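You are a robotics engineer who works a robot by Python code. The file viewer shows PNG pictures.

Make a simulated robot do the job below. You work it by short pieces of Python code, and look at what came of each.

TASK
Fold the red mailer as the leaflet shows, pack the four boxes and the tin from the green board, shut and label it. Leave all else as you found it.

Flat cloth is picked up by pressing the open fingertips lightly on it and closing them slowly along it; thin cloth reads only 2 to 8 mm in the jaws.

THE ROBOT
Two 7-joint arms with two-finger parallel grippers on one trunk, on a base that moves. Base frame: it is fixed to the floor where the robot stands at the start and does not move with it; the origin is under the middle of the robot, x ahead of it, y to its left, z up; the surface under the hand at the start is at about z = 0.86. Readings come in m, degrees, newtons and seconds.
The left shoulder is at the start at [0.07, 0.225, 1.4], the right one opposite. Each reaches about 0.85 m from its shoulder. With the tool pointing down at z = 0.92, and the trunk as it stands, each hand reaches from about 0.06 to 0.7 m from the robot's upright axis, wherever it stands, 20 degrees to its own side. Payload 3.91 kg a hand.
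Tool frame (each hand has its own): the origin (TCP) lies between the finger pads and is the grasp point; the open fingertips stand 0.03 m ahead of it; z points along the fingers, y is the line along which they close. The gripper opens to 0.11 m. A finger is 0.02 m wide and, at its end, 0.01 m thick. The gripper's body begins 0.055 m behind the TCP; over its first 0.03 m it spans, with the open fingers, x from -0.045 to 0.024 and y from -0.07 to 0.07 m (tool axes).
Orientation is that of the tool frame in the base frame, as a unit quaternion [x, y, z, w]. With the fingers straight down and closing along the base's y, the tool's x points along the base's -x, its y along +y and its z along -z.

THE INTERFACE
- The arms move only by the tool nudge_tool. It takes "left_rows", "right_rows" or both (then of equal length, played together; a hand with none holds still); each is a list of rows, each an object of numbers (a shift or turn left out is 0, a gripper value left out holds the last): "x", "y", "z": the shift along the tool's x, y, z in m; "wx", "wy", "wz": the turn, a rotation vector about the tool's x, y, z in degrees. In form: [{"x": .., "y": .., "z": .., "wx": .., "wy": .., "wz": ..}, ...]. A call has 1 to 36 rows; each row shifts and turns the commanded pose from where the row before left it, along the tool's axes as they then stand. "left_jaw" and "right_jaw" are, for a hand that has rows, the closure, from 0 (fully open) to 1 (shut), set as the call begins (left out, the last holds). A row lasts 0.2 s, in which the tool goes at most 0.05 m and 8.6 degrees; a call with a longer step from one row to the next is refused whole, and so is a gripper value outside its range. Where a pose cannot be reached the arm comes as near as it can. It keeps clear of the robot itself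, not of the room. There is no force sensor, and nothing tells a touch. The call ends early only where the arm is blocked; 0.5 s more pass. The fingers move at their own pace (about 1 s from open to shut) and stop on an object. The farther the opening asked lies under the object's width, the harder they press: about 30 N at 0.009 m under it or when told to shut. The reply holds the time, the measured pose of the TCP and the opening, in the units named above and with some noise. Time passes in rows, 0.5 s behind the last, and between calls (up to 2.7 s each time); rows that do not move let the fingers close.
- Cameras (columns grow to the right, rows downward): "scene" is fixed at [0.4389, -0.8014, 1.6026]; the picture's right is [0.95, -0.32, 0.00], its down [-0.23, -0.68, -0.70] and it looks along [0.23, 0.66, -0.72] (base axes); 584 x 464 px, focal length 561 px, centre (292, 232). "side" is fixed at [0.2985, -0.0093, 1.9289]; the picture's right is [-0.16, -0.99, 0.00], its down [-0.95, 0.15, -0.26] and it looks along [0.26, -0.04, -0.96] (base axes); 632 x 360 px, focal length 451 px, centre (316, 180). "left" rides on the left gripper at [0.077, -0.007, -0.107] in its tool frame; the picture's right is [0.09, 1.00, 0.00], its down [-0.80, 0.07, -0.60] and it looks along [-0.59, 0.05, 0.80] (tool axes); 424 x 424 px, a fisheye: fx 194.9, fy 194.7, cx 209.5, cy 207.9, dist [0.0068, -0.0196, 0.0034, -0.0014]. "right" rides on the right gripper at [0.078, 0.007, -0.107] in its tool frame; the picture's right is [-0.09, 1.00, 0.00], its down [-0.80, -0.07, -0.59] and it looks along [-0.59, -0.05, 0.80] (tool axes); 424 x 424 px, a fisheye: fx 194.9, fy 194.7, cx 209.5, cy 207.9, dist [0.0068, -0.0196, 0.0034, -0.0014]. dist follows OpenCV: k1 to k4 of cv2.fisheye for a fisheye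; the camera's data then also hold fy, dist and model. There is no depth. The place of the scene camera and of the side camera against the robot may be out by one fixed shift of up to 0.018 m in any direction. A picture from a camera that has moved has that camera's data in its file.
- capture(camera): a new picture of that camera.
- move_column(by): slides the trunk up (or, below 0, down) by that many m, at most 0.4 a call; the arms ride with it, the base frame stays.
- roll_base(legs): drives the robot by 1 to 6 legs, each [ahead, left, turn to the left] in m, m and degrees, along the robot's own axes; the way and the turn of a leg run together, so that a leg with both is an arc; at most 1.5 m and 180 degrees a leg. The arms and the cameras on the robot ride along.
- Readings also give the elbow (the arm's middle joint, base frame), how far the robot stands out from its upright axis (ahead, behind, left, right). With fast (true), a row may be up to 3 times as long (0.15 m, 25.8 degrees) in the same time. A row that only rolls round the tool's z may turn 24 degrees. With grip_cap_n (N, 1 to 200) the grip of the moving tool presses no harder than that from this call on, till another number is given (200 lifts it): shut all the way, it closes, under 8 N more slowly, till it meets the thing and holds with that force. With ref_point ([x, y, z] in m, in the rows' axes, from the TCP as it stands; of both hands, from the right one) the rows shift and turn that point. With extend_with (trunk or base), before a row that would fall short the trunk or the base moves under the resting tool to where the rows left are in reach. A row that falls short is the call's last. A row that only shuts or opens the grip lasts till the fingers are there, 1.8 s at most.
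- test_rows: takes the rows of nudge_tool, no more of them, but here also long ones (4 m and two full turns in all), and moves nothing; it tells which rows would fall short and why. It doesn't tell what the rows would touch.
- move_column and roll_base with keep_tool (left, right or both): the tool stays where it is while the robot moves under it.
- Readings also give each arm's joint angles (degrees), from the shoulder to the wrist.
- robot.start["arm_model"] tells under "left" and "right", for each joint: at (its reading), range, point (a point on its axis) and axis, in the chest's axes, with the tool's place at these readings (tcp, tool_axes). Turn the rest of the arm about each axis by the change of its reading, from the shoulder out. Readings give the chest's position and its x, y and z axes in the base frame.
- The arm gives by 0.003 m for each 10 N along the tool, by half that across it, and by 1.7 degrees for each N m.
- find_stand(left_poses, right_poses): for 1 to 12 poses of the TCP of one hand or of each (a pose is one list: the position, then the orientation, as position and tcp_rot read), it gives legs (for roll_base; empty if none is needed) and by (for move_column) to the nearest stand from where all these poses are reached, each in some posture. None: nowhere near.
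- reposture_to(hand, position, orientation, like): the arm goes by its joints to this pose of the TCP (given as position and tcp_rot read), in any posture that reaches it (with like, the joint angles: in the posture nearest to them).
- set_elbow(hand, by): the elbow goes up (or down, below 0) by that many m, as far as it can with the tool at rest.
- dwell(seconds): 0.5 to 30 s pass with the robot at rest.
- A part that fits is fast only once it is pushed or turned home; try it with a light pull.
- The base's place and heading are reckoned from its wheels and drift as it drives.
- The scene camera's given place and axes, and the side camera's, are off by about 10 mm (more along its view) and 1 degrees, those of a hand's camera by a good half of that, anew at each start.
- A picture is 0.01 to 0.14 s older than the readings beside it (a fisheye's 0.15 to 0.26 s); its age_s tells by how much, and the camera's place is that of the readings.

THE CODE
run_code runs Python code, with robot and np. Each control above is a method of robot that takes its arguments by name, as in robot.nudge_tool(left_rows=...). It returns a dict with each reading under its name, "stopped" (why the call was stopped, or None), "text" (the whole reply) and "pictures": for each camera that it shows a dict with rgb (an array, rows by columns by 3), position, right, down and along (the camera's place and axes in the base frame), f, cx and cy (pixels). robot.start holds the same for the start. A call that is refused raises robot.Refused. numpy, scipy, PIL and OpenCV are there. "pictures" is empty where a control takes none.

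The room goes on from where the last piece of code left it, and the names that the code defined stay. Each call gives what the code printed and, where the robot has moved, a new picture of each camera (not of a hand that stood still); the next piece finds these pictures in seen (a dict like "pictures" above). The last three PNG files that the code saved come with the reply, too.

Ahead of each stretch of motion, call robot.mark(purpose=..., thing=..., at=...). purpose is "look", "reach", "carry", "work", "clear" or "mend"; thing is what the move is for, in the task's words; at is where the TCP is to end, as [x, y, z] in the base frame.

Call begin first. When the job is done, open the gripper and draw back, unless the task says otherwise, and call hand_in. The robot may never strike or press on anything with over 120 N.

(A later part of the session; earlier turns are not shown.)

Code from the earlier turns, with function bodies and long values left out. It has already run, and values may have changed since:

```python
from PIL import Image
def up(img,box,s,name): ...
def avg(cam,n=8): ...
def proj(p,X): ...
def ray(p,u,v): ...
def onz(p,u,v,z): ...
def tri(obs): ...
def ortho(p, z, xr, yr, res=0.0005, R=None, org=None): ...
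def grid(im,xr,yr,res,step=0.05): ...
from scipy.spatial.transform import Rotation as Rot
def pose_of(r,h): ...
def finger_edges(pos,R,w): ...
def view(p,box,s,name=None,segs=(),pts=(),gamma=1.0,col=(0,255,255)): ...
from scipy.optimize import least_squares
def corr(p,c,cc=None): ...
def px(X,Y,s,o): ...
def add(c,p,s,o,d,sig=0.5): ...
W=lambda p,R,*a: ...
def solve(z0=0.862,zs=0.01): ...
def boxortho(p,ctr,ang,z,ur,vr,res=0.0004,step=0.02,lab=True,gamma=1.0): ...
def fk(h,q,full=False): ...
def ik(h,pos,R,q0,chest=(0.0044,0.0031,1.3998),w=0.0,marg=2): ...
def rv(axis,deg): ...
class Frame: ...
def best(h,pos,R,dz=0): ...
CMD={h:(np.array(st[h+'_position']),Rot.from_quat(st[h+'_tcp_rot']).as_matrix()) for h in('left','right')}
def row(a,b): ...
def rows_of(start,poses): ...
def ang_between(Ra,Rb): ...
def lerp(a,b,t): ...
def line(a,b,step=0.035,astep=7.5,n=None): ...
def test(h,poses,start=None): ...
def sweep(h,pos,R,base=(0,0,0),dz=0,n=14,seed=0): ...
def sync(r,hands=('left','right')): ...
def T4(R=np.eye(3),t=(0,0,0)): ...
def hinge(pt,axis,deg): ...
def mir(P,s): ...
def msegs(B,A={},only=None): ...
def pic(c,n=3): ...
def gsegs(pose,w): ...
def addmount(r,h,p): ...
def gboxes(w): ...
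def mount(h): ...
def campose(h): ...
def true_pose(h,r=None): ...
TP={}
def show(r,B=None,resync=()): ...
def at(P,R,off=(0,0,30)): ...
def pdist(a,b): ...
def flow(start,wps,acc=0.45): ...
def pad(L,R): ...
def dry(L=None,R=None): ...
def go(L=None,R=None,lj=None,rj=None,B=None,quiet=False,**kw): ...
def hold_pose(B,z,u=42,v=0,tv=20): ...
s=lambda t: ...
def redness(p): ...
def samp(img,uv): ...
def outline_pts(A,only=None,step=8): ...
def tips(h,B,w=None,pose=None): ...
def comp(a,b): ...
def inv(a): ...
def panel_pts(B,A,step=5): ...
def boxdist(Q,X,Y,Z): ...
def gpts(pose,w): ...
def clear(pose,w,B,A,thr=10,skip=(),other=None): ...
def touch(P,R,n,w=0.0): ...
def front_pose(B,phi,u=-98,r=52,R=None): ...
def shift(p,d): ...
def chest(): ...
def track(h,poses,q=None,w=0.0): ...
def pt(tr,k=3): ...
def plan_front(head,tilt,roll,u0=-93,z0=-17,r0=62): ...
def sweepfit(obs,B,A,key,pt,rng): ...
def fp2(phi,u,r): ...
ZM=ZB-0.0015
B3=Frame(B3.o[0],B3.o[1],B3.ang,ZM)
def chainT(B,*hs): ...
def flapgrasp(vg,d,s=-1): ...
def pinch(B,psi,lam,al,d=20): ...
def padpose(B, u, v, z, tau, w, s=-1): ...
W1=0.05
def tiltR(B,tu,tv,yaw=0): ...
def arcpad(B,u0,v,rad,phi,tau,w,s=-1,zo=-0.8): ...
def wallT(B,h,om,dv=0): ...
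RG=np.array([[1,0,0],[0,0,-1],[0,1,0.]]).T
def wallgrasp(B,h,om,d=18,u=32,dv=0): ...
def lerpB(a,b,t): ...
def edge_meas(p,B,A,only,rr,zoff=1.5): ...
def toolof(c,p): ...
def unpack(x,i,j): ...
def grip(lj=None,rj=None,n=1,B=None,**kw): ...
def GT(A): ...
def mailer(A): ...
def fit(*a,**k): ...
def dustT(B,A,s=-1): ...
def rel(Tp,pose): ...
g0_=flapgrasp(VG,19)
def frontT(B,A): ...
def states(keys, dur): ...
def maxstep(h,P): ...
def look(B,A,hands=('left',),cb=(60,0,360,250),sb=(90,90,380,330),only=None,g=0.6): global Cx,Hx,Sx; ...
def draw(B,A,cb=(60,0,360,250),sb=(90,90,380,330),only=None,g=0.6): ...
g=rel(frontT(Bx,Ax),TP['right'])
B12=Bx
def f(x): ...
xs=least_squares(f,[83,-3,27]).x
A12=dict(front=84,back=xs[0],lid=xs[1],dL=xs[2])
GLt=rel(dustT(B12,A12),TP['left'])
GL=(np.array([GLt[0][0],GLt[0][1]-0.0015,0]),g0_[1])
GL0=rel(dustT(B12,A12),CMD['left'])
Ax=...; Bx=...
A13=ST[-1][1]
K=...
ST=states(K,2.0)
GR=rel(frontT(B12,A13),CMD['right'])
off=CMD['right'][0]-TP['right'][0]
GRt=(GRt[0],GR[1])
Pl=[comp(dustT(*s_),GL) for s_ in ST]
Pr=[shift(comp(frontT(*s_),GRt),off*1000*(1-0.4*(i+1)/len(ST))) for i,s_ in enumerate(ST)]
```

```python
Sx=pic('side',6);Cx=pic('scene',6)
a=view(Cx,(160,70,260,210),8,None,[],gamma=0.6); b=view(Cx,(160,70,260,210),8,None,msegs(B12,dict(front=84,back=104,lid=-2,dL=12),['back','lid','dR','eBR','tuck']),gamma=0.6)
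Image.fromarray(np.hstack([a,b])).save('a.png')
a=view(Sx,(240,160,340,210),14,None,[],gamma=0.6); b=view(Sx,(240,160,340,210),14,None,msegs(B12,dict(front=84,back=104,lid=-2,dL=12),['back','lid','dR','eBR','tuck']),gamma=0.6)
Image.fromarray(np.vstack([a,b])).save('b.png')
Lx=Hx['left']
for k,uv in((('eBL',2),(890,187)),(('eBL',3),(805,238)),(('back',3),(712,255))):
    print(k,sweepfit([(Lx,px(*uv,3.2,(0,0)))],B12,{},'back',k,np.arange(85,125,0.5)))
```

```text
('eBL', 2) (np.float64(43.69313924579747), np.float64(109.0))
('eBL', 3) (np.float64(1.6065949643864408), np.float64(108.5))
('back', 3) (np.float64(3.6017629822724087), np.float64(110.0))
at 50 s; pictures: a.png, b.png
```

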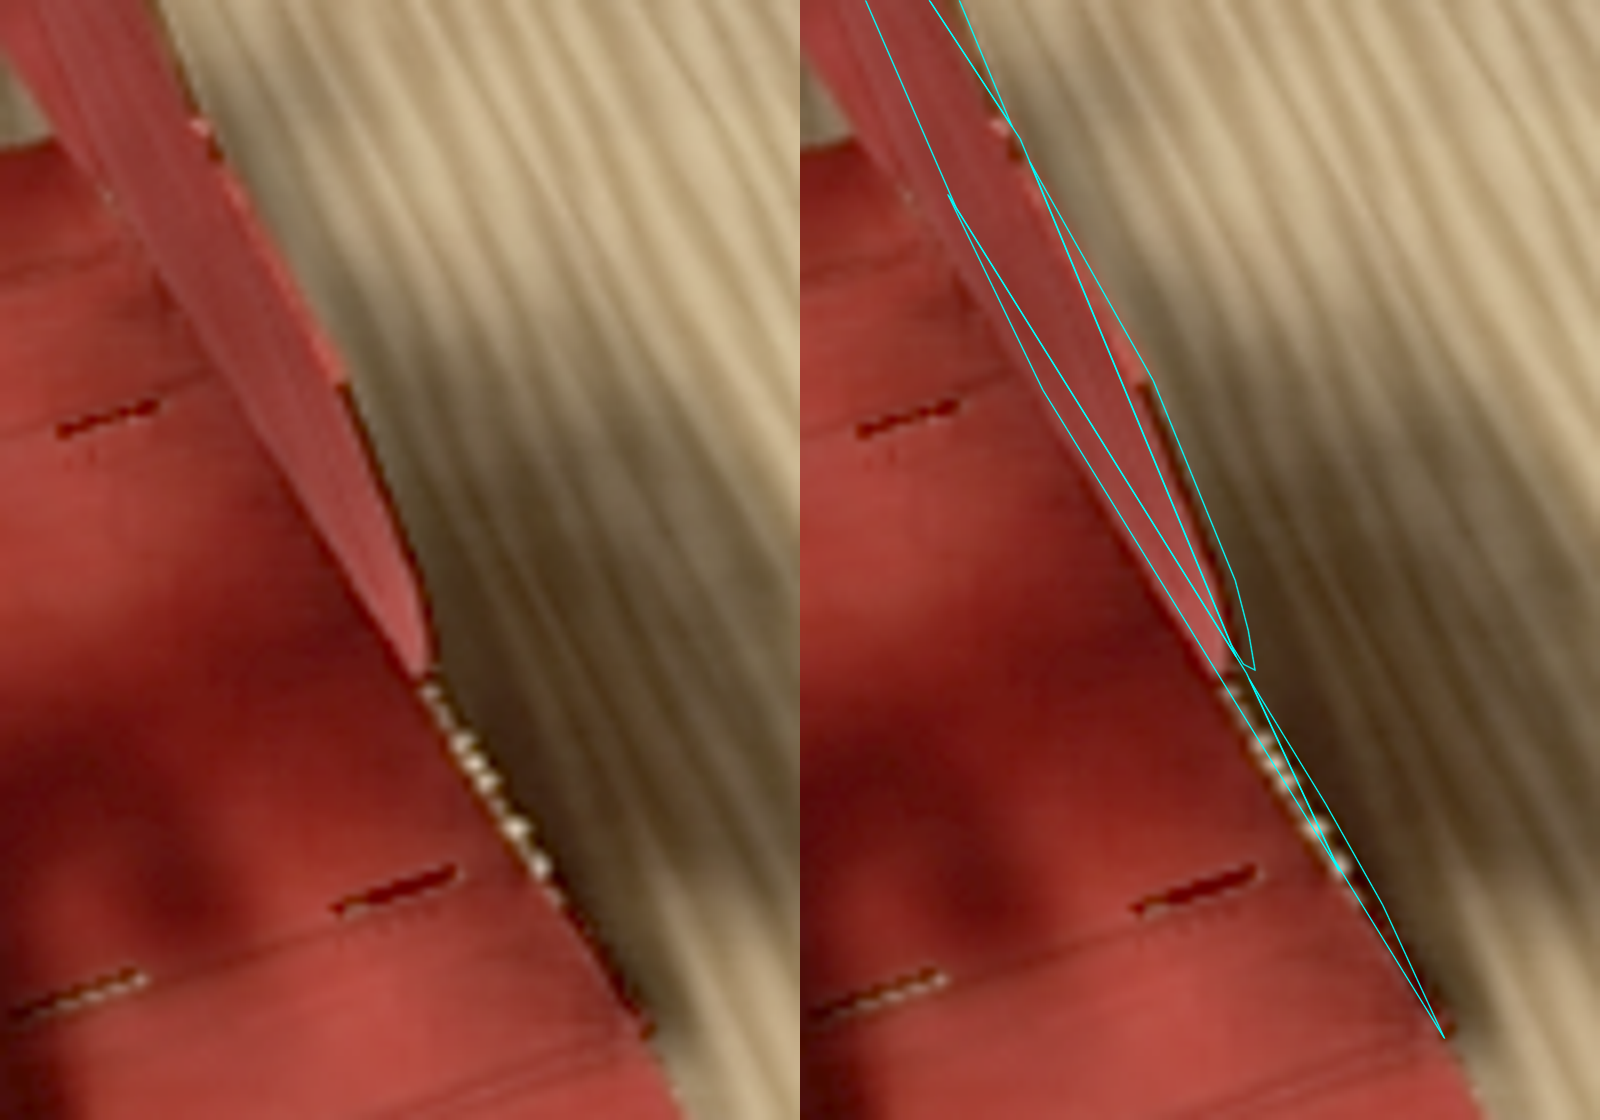

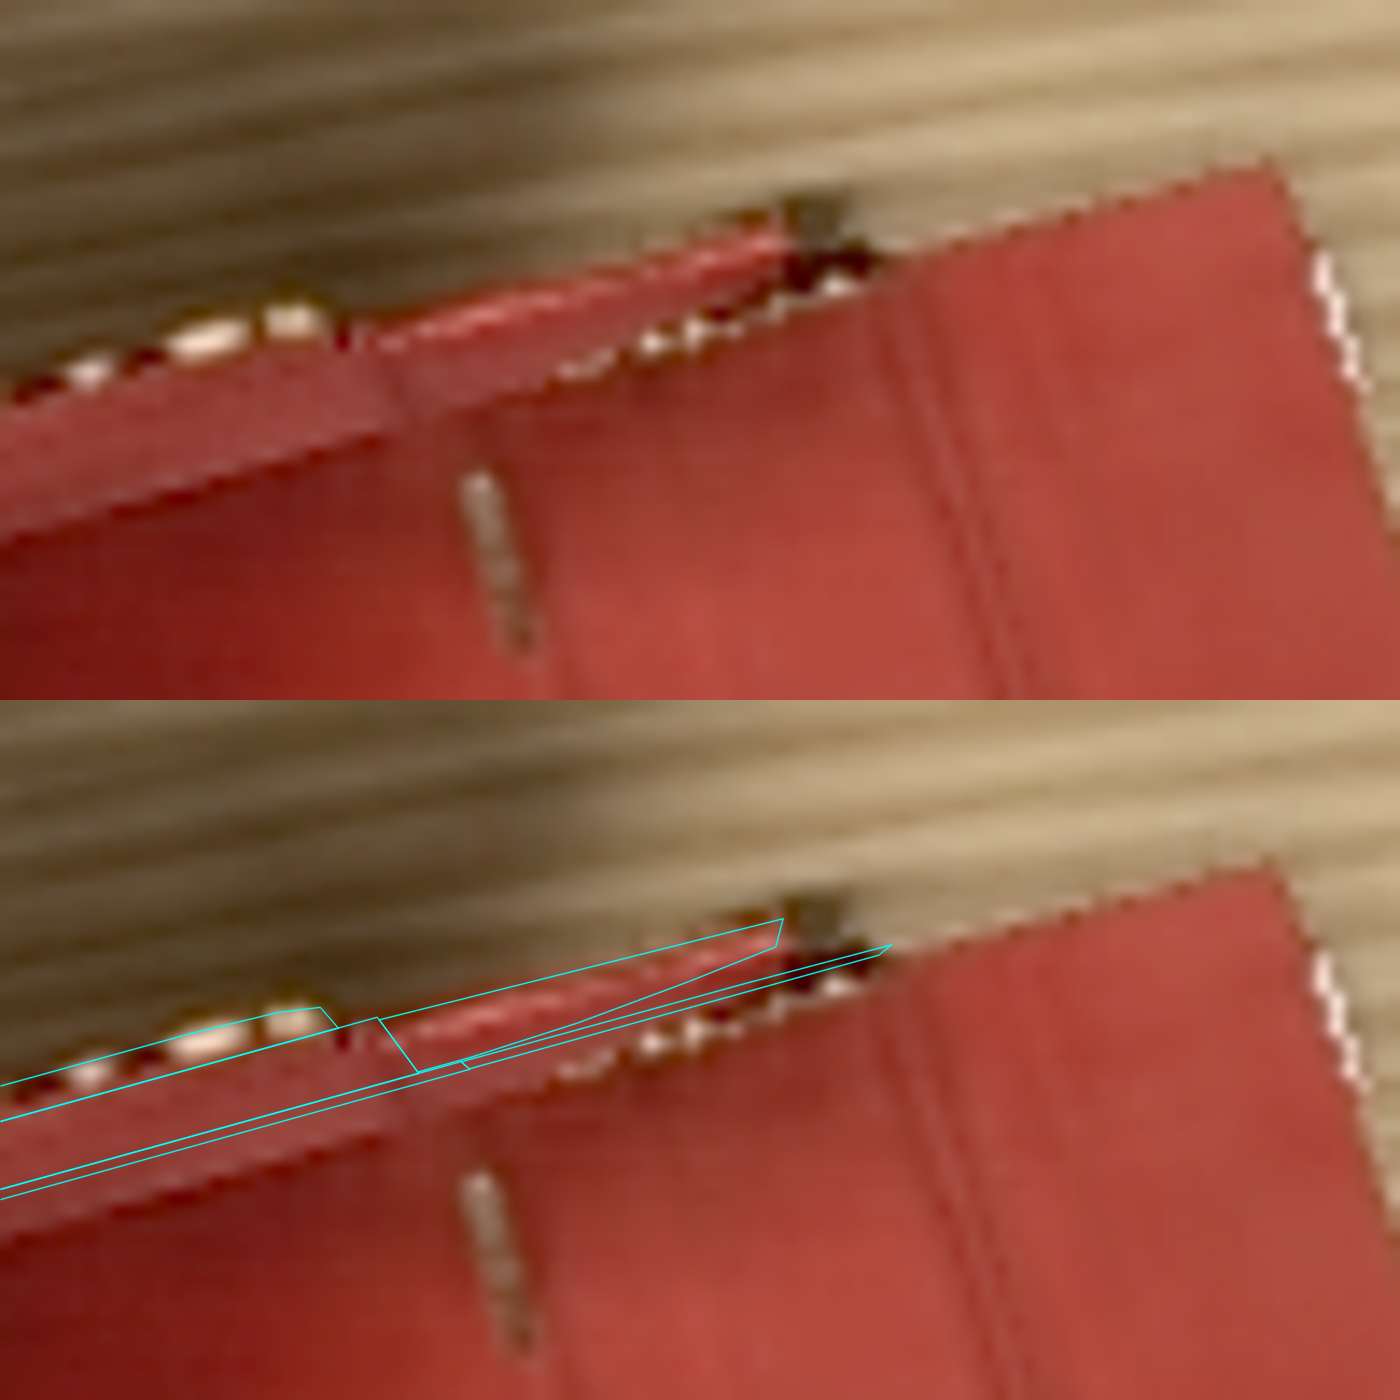

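```python
K=[(0,B12,A13),(1,B12,dict(front=68,back=120,lid=-7,dL=7)),(2,B12,dict(front=54,back=132,lid=-5,dL=2)),(3,B12,dict(front=47,back=145,lid=-5,dL=0))]
ST=states(K,2.0)
Pl=[comp(dustT(*s_),GL) for s_ in ST]; Pr=[shift(comp(frontT(*s_),GRt),off*1000*(1-0.4*(i+1)/len(ST))) for i,s_ in enumerate(ST)]
t=dry(L=Pl,R=Pr); print(t,clear(Pr[-1],0.003,*ST[-1],thr=25,skip=[('tip','front'),('fing','front')]),clear(Pl[-1],0.003,*ST[-1],thr=20,skip=[('tip','dL'),('fing','dL')],other=(Pr[-1],0.003)))
if t.startswith('every'):
    robot.mark(purpose='work',thing='red mailer, back wall',at=Pl[-1][0].tolist())
    r=go(L=Pl+[Pl[-1]]*10,R=Pr+[Pr[-1]]*10,B=B12)
    look(B12,ST[-1][1],('left',),cb=(60,20,300,255),sb=(110,140,360,330))
```

```text
every row is in reach {'tip/base': 15.1, 'carr/front': 23.1, 'body/lid': 14.4, 'body/tuck': 9.0, 'tip/table': 5.3, 'fing/table': 18.0} {'cam/iL': 9.5, 'cam/table': 9.8}
left pos [0.4298 0.3113 0.9587] ('box', [-164.0, -45.8, 97.7]) err [-2.6  0.2  3.3] rot [ 1.  -0.3  0.7] w 0.0022 q [18.1, 63.5, -59.7, 92.2, -14.4, 58.5, -18.7]
right pos [0.3894 0.1047 0.8965] ('box', [36.5, -109.9, 35.5]) err [ 1.9 -4.4  1.3] rot [ 0. -0.  1.] w 0.0022 q [57.0, 34.1, -125.9, 119.8, 40.5, -75.0, -16.4]
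t 53.7 chest [0.035, 0.1525, 1.3194] base [0.0292, 0.1535, -0.1]
at 54 s; pictures: scene, right, left, side, a.png, b.png, c.png
```

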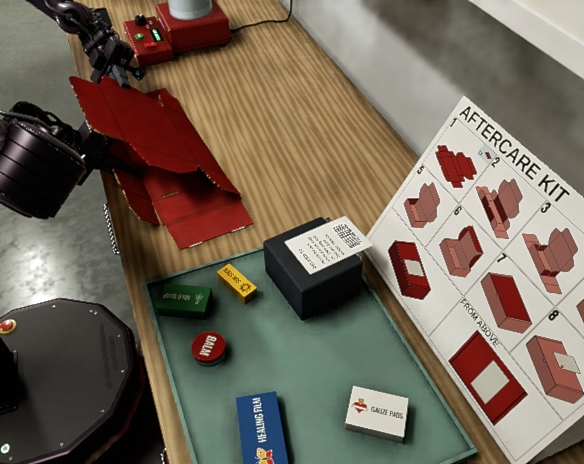

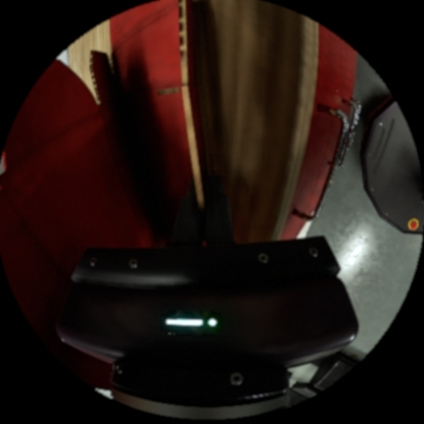

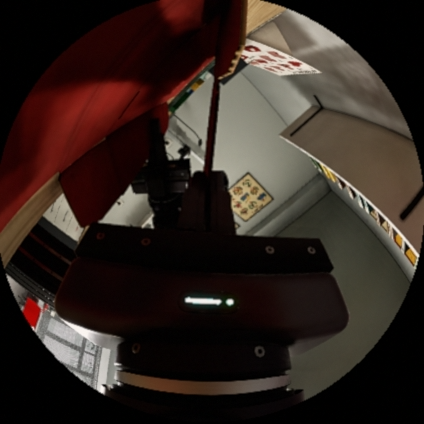

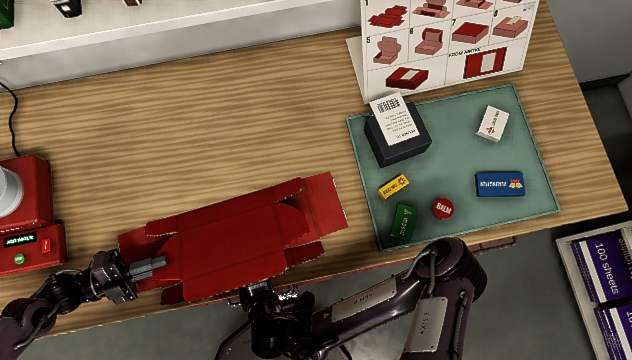

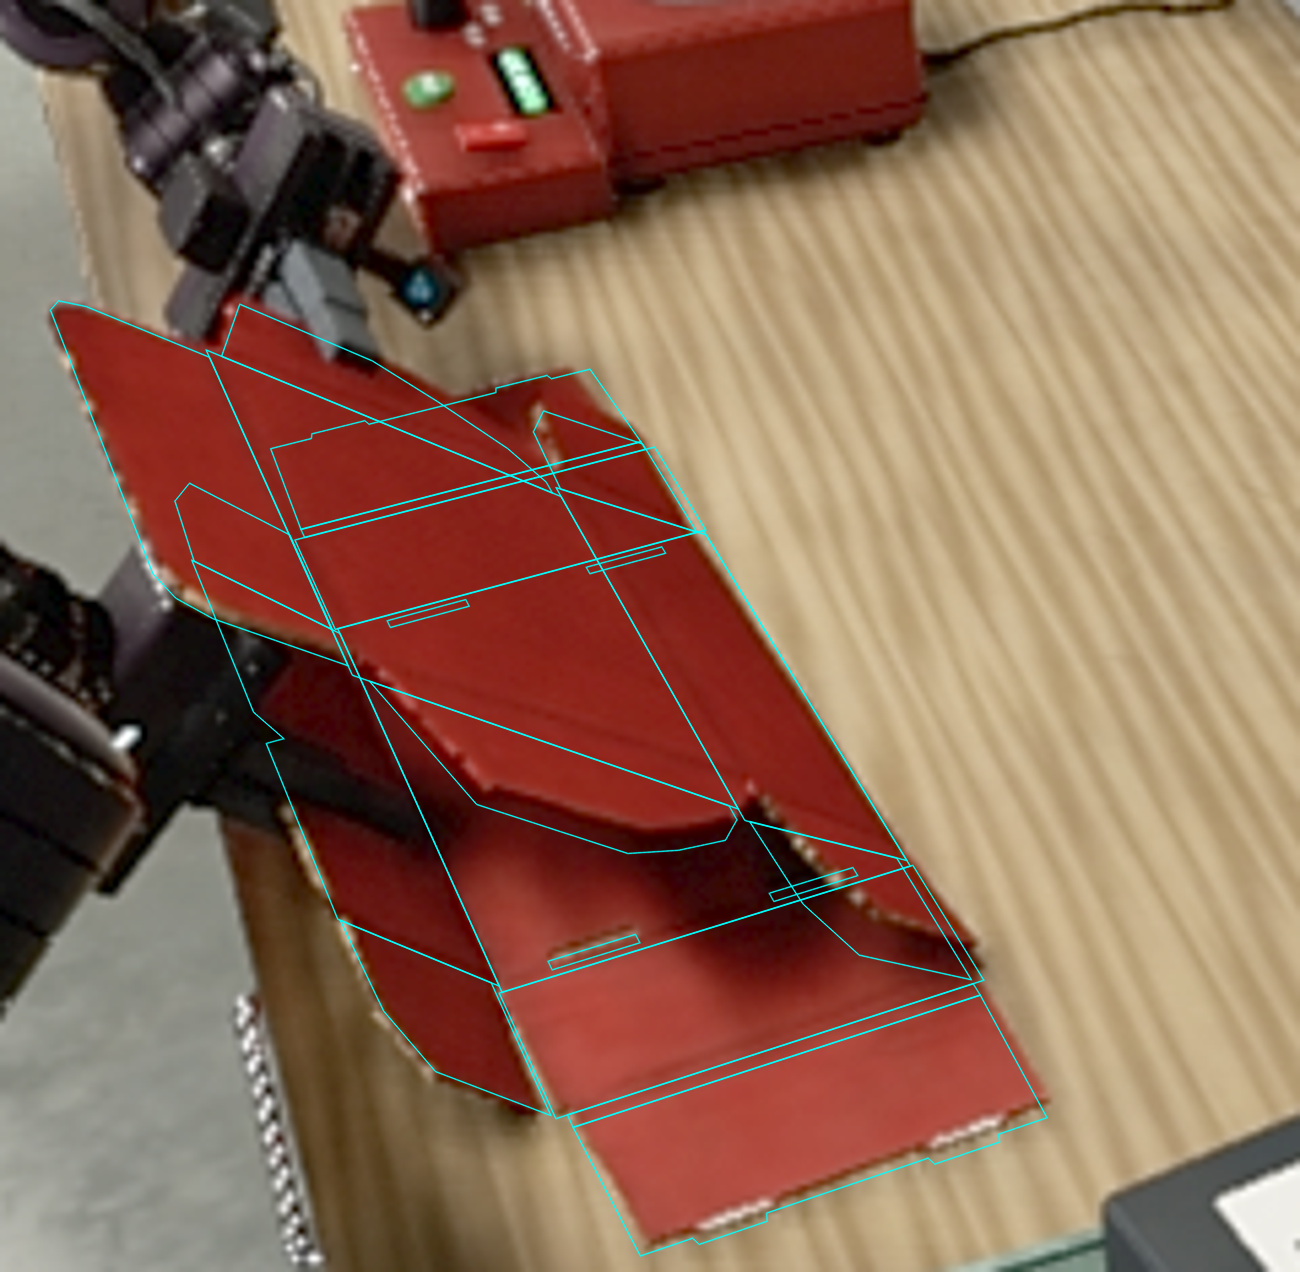

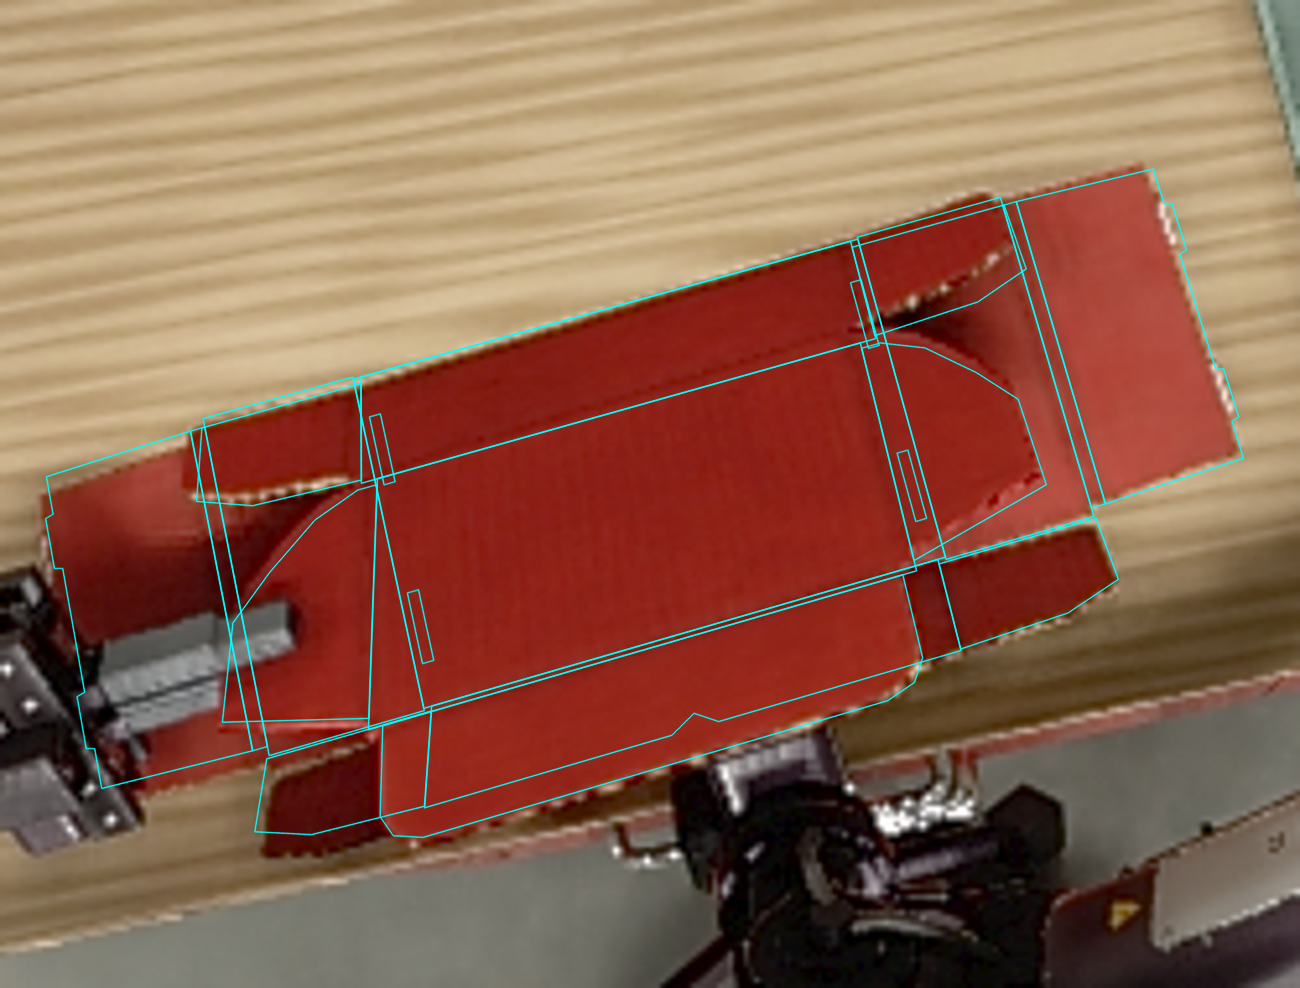

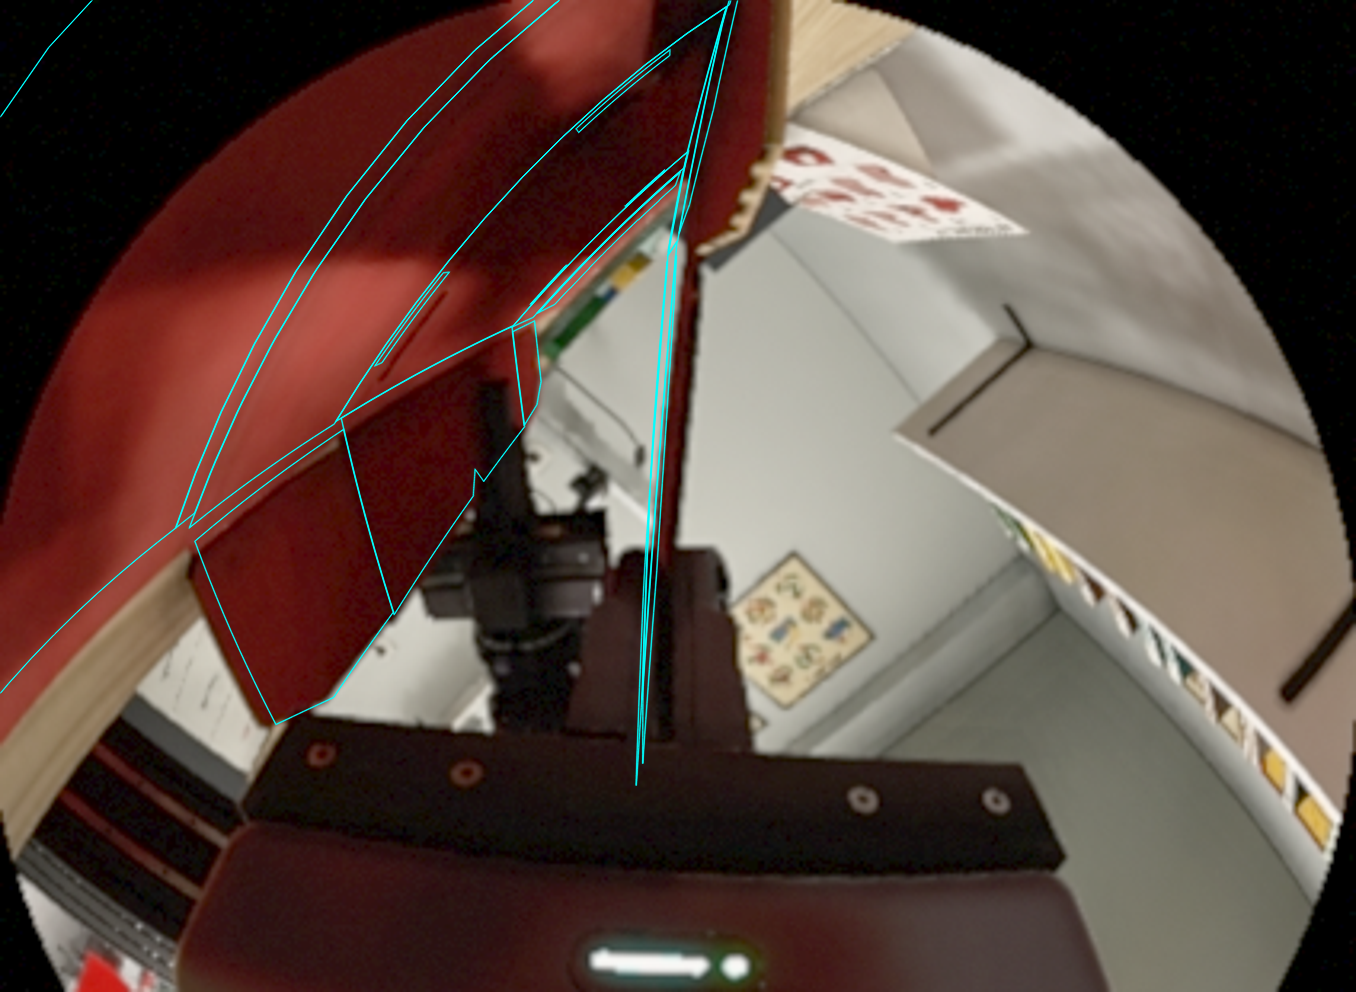

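```python
B13=Frame(0.4935,0.155,7.2,ZM)
A14=ST[-1][1]
K=[(0,B12,A14),(1,B13,dict(front=56,back=120,lid=0,dL=7)),(2,B13,dict(front=68,back=93,lid=0,dL=14)),(3,B13,dict(front=72,back=67,lid=-1,dL=20))]
ST=states(K,2.6)
GL2=(GL[0]+[0,0.0015,0],GL[1])
Pl=[comp(dustT(*s_),lerp(GL,GL2,(i+1)/len(ST))) for i,s_ in enumerate(ST)]; Pr=[shift(comp(frontT(*s_),GRt),off*600) for s_ in ST]
outL=comp(Pl[-1],(np.array([0,0,-0.05]),np.eye(3)))
Pw=flow(Pl[-1],[(outL,0.1)])
t=dry(L=Pl+Pw,R=Pr); print(maxstep('left',Pl),t); print(np.round(Pl[-1][0]-Pl[-1][1][:,2]*0.19,3),np.round(outL[0]-outL[1][:,2]*0.19,3))
if t.startswith('every'):
    robot.mark(purpose='work',thing='red mailer, back wall',at=Pl[-1][0].tolist())
    r=go(L=Pl,R=Pr,B=B13)
    robot.mark(purpose='clear',thing='red mailer, lid flap',at=Pw[-1][0].tolist())
    r=go(L=[Pl[-1]]*2+Pw,lj=1-W1/0.11,B=B13)
    look(B13,dict(front=72,back=60,lid=-3),('left',),cb=(60,0,340,255),sb=(100,90,360,320))
```

```text
(np.float64(0.018), np.float64(7.7)) every row is in reach
[0.513 0.497 1.038] [0.492 0.541 1.045]
left pos [0.5928 0.3257 1.0122] ('box', [-156.9, 119.9, 151.2]) err [ 1.2 -1.6  0.8] rot [-0.1  0.3 -0. ] w 0.0021 q [22.1, 51.1, -35.7, 84.7, -32.7, 35.1, 59.0]
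right pos [0.4077 0.109  0.9071] ('box', [34.9, -90.9, 46.1]) err [ 0.3 -3.1  1. ] rot [ 0.2  0.  -0.3] w 0.0026 q [-4.2, 16.9, -38.7, 117.5, -11.7, -88.1, -43.0]
t 56.7 chest [0.0349, 0.1527, 1.3211] base [0.0292, 0.1534, -0.1]
left pos [0.573  0.3702 1.0207] ('box', [-203.6, 105.8, 159.7]) err [1.5 0.  2.4] rot [-0.1 -0.   0.1] w 0.0498 q [16.6, 57.2, -31.1, 87.1, -31.9, 40.3, 60.3]
right pos [0.4089 0.1087 0.9069] ('box', [35.4, -89.7, 45.9]) err [ 0.8 -1.9  0.8] rot [ 0.2 -0.1  0.4] w 0.0028 q [-4.4, 16.7, -38.4, 117.4, -12.0, -87.8, -43.8]
t 59.1 chest [0.0348, 0.1531, 1.3211] base [0.0292, 0.1534, -0.1]
at 59 s; pictures: scene, right, left, side, a.png, b.png, c.png
```

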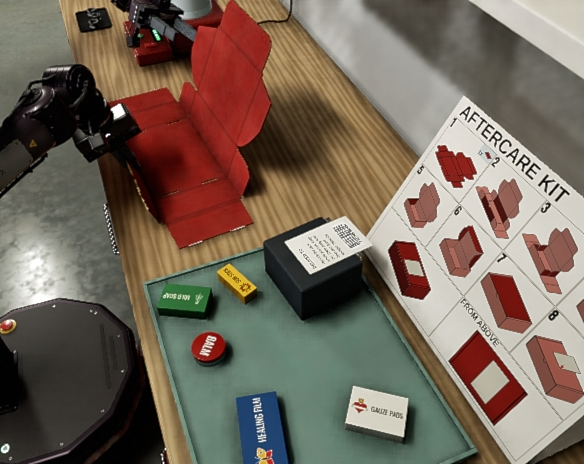

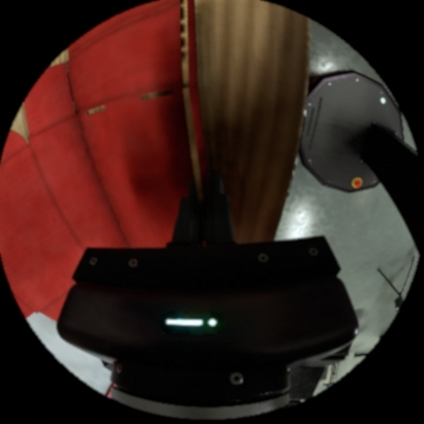

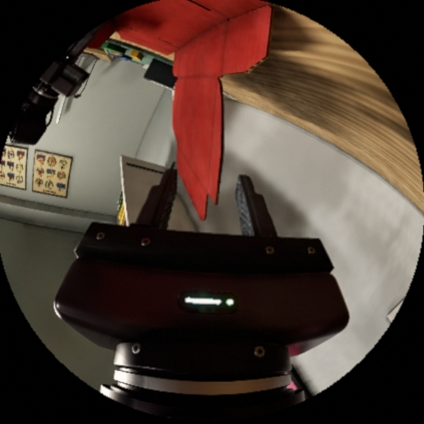

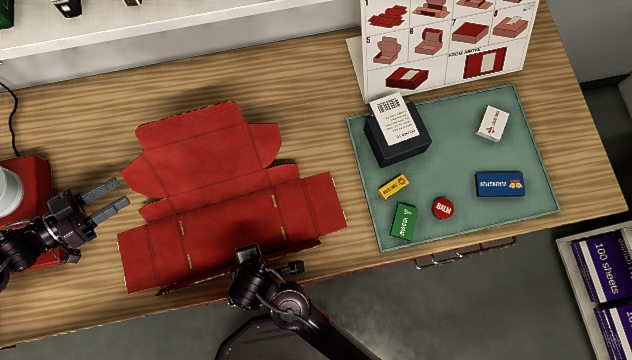

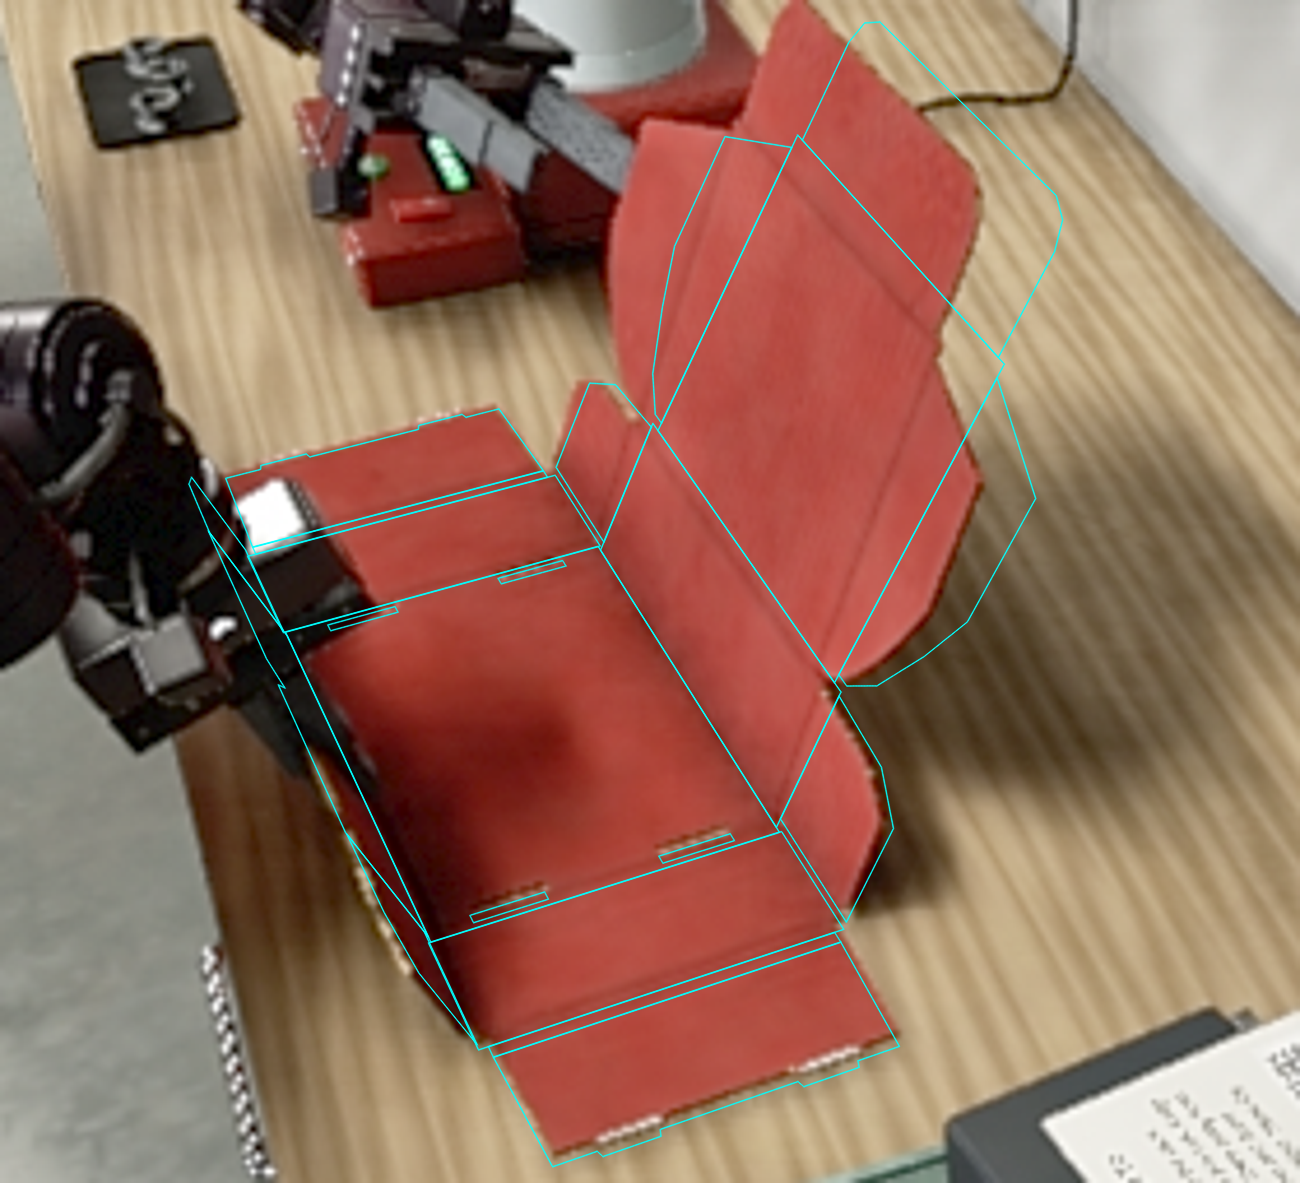

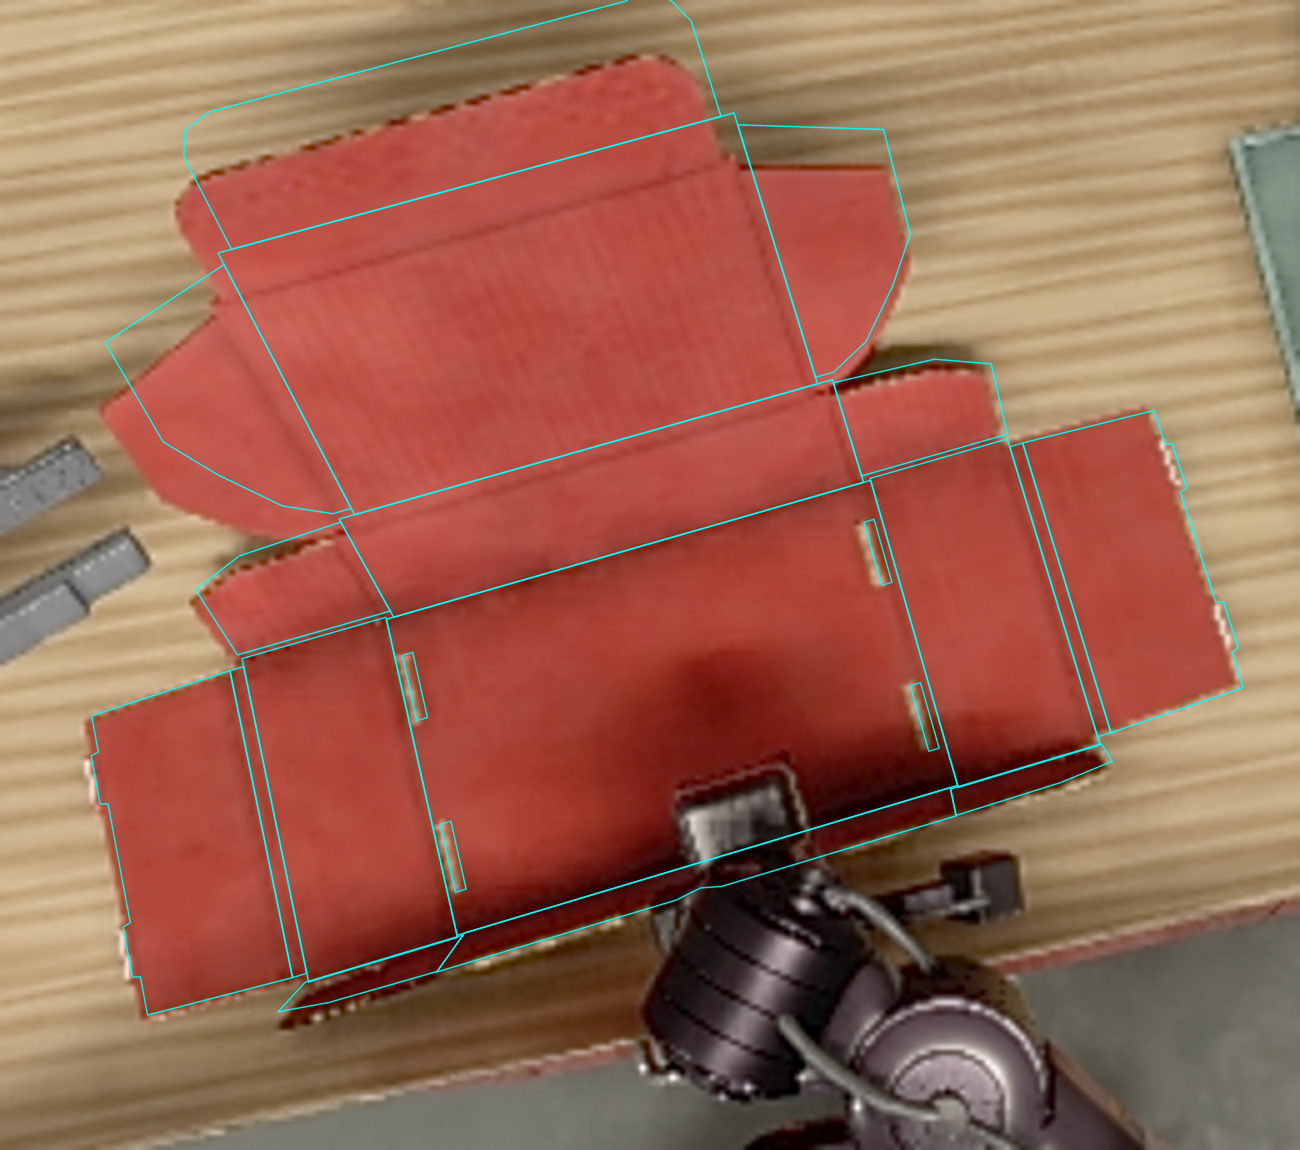

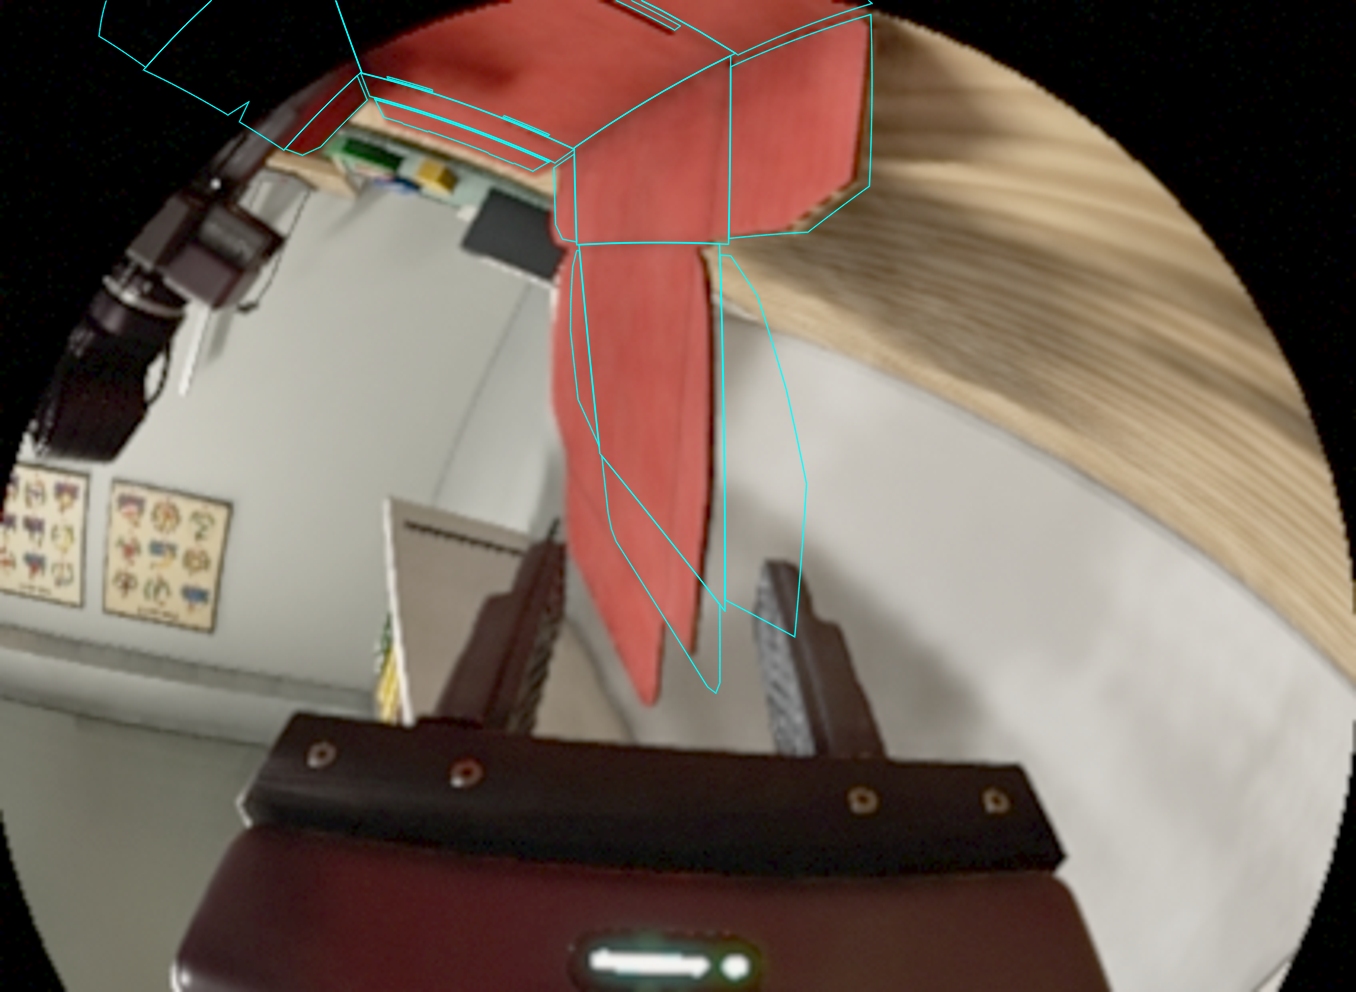

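```python
B14,A15=fit([Sx,Cx],B13,dict(front=72,back=65,lid=-1,dL=12),free=('back','lid','tuck','dL','dR','eBL','eBR'),only=['lid','tuck','dL','dR','eBL','eBR','iL','iR'],rng=(5,3,2))
g=rel(frontT(B14,A15),TP['right']); print('grasp R',np.round(g[0]*1000,1),np.round(np.degrees(Rot.from_matrix(g[1]@RG.T).as_rotvec()),1))
def innerT(B,A,s=-1):
    n='L' if s<0 else 'R'; ax=(0,-s,0)
    return chainT(B,GT(A),hinge((s*118,0,0),ax,A.get('o'+n,0)),hinge((s*186.5,0,0),ax,A.get('r'+n,0)),hinge((s*193,0,0),ax,A.get('i'+n,0)))
def innergrasp(v,d,s=-1): return (np.array([s*(193+d+30),v,0])/1000,B3.M.T@B3.R(0,-s*90))
GRc=rel(frontT(B14,A15),CMD['right'])
def holdR(B,A): return comp(frontT(B,A),GRc)
Aup=dict(A15,h=33,pitch=-12.5,front=72-12.5-2)
Pr=flow(CMD['right'],[(holdR(B14,Aup),0.06)])
VS=-22
Ap=dict(Aup,rL=19,iL=19); gI=comp(innerT(B14,Ap),innergrasp(VS,27))
print('edge z',[round(float((GT(Aup)@[-260,v,0,1])[2]),1) for v in(VS-10,VS,VS+10)], np.round(tips('left',B14,W1,gI),1)[4:])
p1=padpose(B14,-282,VS+10,45,44,W1); p2=padpose(B14,-274,VS,8,44,W1); p3=padpose(B14,-256,VS,8,44,W1)
Pl=flow(CMD['left'],[(lerp(CMD['left'],shift(p1,(0,0,50)),0.6),0.22,0.04),(p1,0.2,0.02),(p2,0.08,0.005),(p3,0.06,0.005),(gI,0.07)])
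for i,p in enumerate(Pl):
    print(i,np.round(tips('left',B14,W1,p)[4]),clear(p,W1,B14,Aup),np.round(p[0]-p[1][:,2]*0.19,3))
K=[(0,B14,Ap),(1,B14,dict(A15,h=12,pitch=-4.5,front=68,rL=31,iL=31,oL=1)),(2,B14,dict(A15,h=-1.5,pitch=0,front=72,rL=43,iL=43,oL=2))]
ST=states(K,1.6); Pl2=[comp(innerT(*s_),innergrasp(VS,27)) for s_ in ST]; Pr2=[holdR(*s_) for s_ in ST]
pe=padpose(B14,-158,VS,14,12,W1)
print(dry(L=Pl+Pl2+[pe],R=Pr+[Pr[-1]]*(len(Pl)-len(Pr))+Pr2+[Pr2[-1]])); pt(track('left',Pl+Pl2+line(Pl2[-1],pe,0.01)),3)
```

```text
fit [493.51 157.36   7.54] {'back': np.float64(68.5), 'lid': np.float64(-5.1), 'tuck': np.float64(4.4), 'dL': np.float64(15.1), 'dR': np.float64(-1.8), 'eBL': np.float64(-1.9), 'eBR': np.float64(-7.7)} n [153, 129] med 0.28
grasp R [  37.2 -124.1    0.6] [-0.   0.2  0.3]
edge z [23.5, 21.3, 19.1] [[-229.3  -13.7   18.2]
 [-229.3  -33.3   22.5]
 [-234.9  -15.3   11.3]
 [-234.9  -34.8   15.6]]
0 [-186.  137.  150.] {} [0.486 0.543 1.049]
1 [-194.  126.  144.] {} [0.475 0.546 1.059]
2 [-205.  112.  136.] {} [0.463 0.549 1.071]
3 [-215.   98.  129.] {} [0.453 0.552 1.083]
4 [-226.   82.  122.] {} [0.444 0.555 1.094]
5 [-237.   67.  115.] {} [0.438 0.558 1.103]
6 [-247.   51.  102.] {} [0.433 0.561 1.105]
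7 [-258.   36.   85.] {} [0.43  0.563 1.1  ]
8 [-268.   21.   68.] {} [0.428 0.565 1.094]
9 [-277.    5.   52.] {} [0.427 0.568 1.086]
10 [-279.   -6.   31.] {} [0.423 0.565 1.067]
11 [-276.  -10.   15.] {'tip/table': 9.5} [0.42  0.562 1.052]
12 [-267.  -12.    8.] {'tip/table': 2.0} [0.419 0.553 1.045]
13 [-255.  -12.    8.] {'tip/iL': 5.1, 'fing/iL': 8.6, 'tip/table': 2.4} [0.422 0.542 1.044]
14 [-251.  -12.   10.] {'tip/iL': 0.7, 'fing/iL': 5.4, 'tip/table': 3.7} [0.427 0.542 1.043]
15 [-246.  -13.   11.] {'tip/iL': -2.3, 'fing/iL': 3.6, 'tip/table': 5.2} [0.433 0.543 1.041]
16 [-242.  -13.   13.] {'tip/iL': -4.0, 'fing/iL': 1.8, 'tip/table': 6.7} [0.438 0.543 1.039]
17 [-237.  -13.   15.] {'tip/iL': -3.7, 'fing/iL': -0.2, 'tip/table': 8.3} [0.443 0.543 1.037]
18 [-233.  -13.   17.] {'tip/iL': -4.4, 'fing/iL': 0.3} [0.448 0.543 1.035]
19 [-229.  -14.   18.] {'tip/iL': -3.6, 'fing/iL': 1.6} [0.453 0.543 1.033]
every row is in reach
   [16, 58, -31, 87, -33, 39, 62] 0.0 0.0
   [9, 66, -25, 97, -37, 31, 81] 0.0 0.0
   [7, 73, -24, 101, -47, 26, 99] 0.0 0.0
   [12, 71, -29, 97, -61, 22, 108] 0.0 0.0
   [12, 67, -32, 94, -60, 18, 106] 0.0 0.0
   [16, 63, -34, 91, -65, 20, 108] 0.0 0.0
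   [20, 59, -36, 85, -70, 24, 109] 0.0 0.0
   [23, 59, -37, 92, -71, 13, 115] 0.0 0.0
   [32, 55, -44, 102, -79, -13, 129] 0.0 0.0
   [57, 49, -74, 104, -83, -22, 148] 0.0 0.0
   [55, 48, -73, 103, -79, -21, 146] 0.0 0.0
   [53, 46, -73, 102, -74, -19, 144] 0.0 0.0
   [53, 46, -73, 102, -74, -19, 144] 0.0 0.0
at 59 s; pictures: scene, side
```

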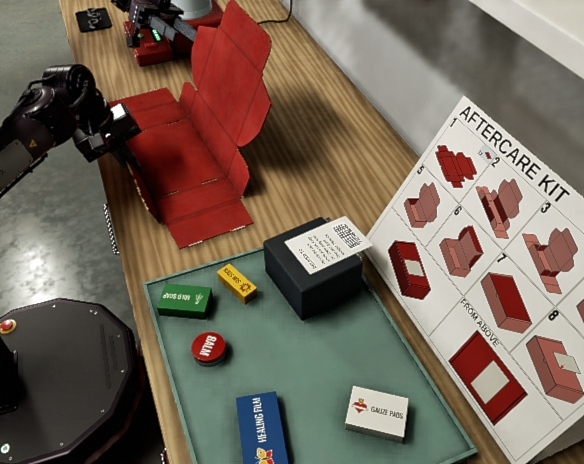

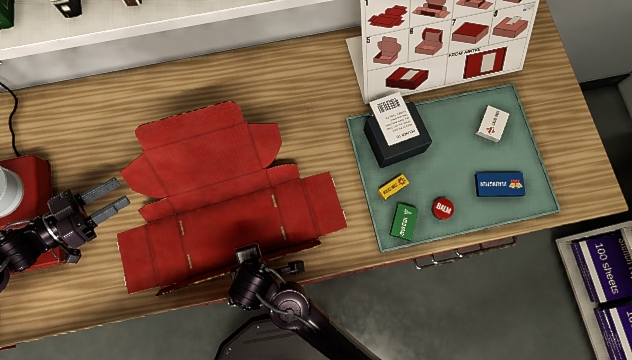

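```python
import inspect
print(A15, B14.__dict__)
print(len(Pl), len(Pr), len(Pl2), len(Pr2))
look(B14, A15)
```

```text
{'front': 72, 'back': np.float64(68.54946927508982), 'lid': np.float64(-5.071244367145277), 'dL': np.float64(15.105308677599025), 'tuck': np.float64(4.37641146861976), 'dR': np.float64(-1.8172633741670952), 'eBL': np.float64(-1.8673100703539622), 'eBR': np.float64(-7.691094997778549)} {'ang': np.float64(7.543234281011326), 'o': array([0.49351291, 0.15736355, 0.861     ]), 'v': array([0.99134609, 0.13127428, 0.        ]), 'u': array([ 0.13127428, -0.99134609,  0.        ]), 'M': array([[ 0.13127428,  0.99134609,  0.        ],
       [-0.99134609,  0.13127428,  0.        ],
       [ 0.        ,  0.        ,  1.        ]])}
20 3 8 8
at 59 s; pictures: a.png, b.png, c.png
```

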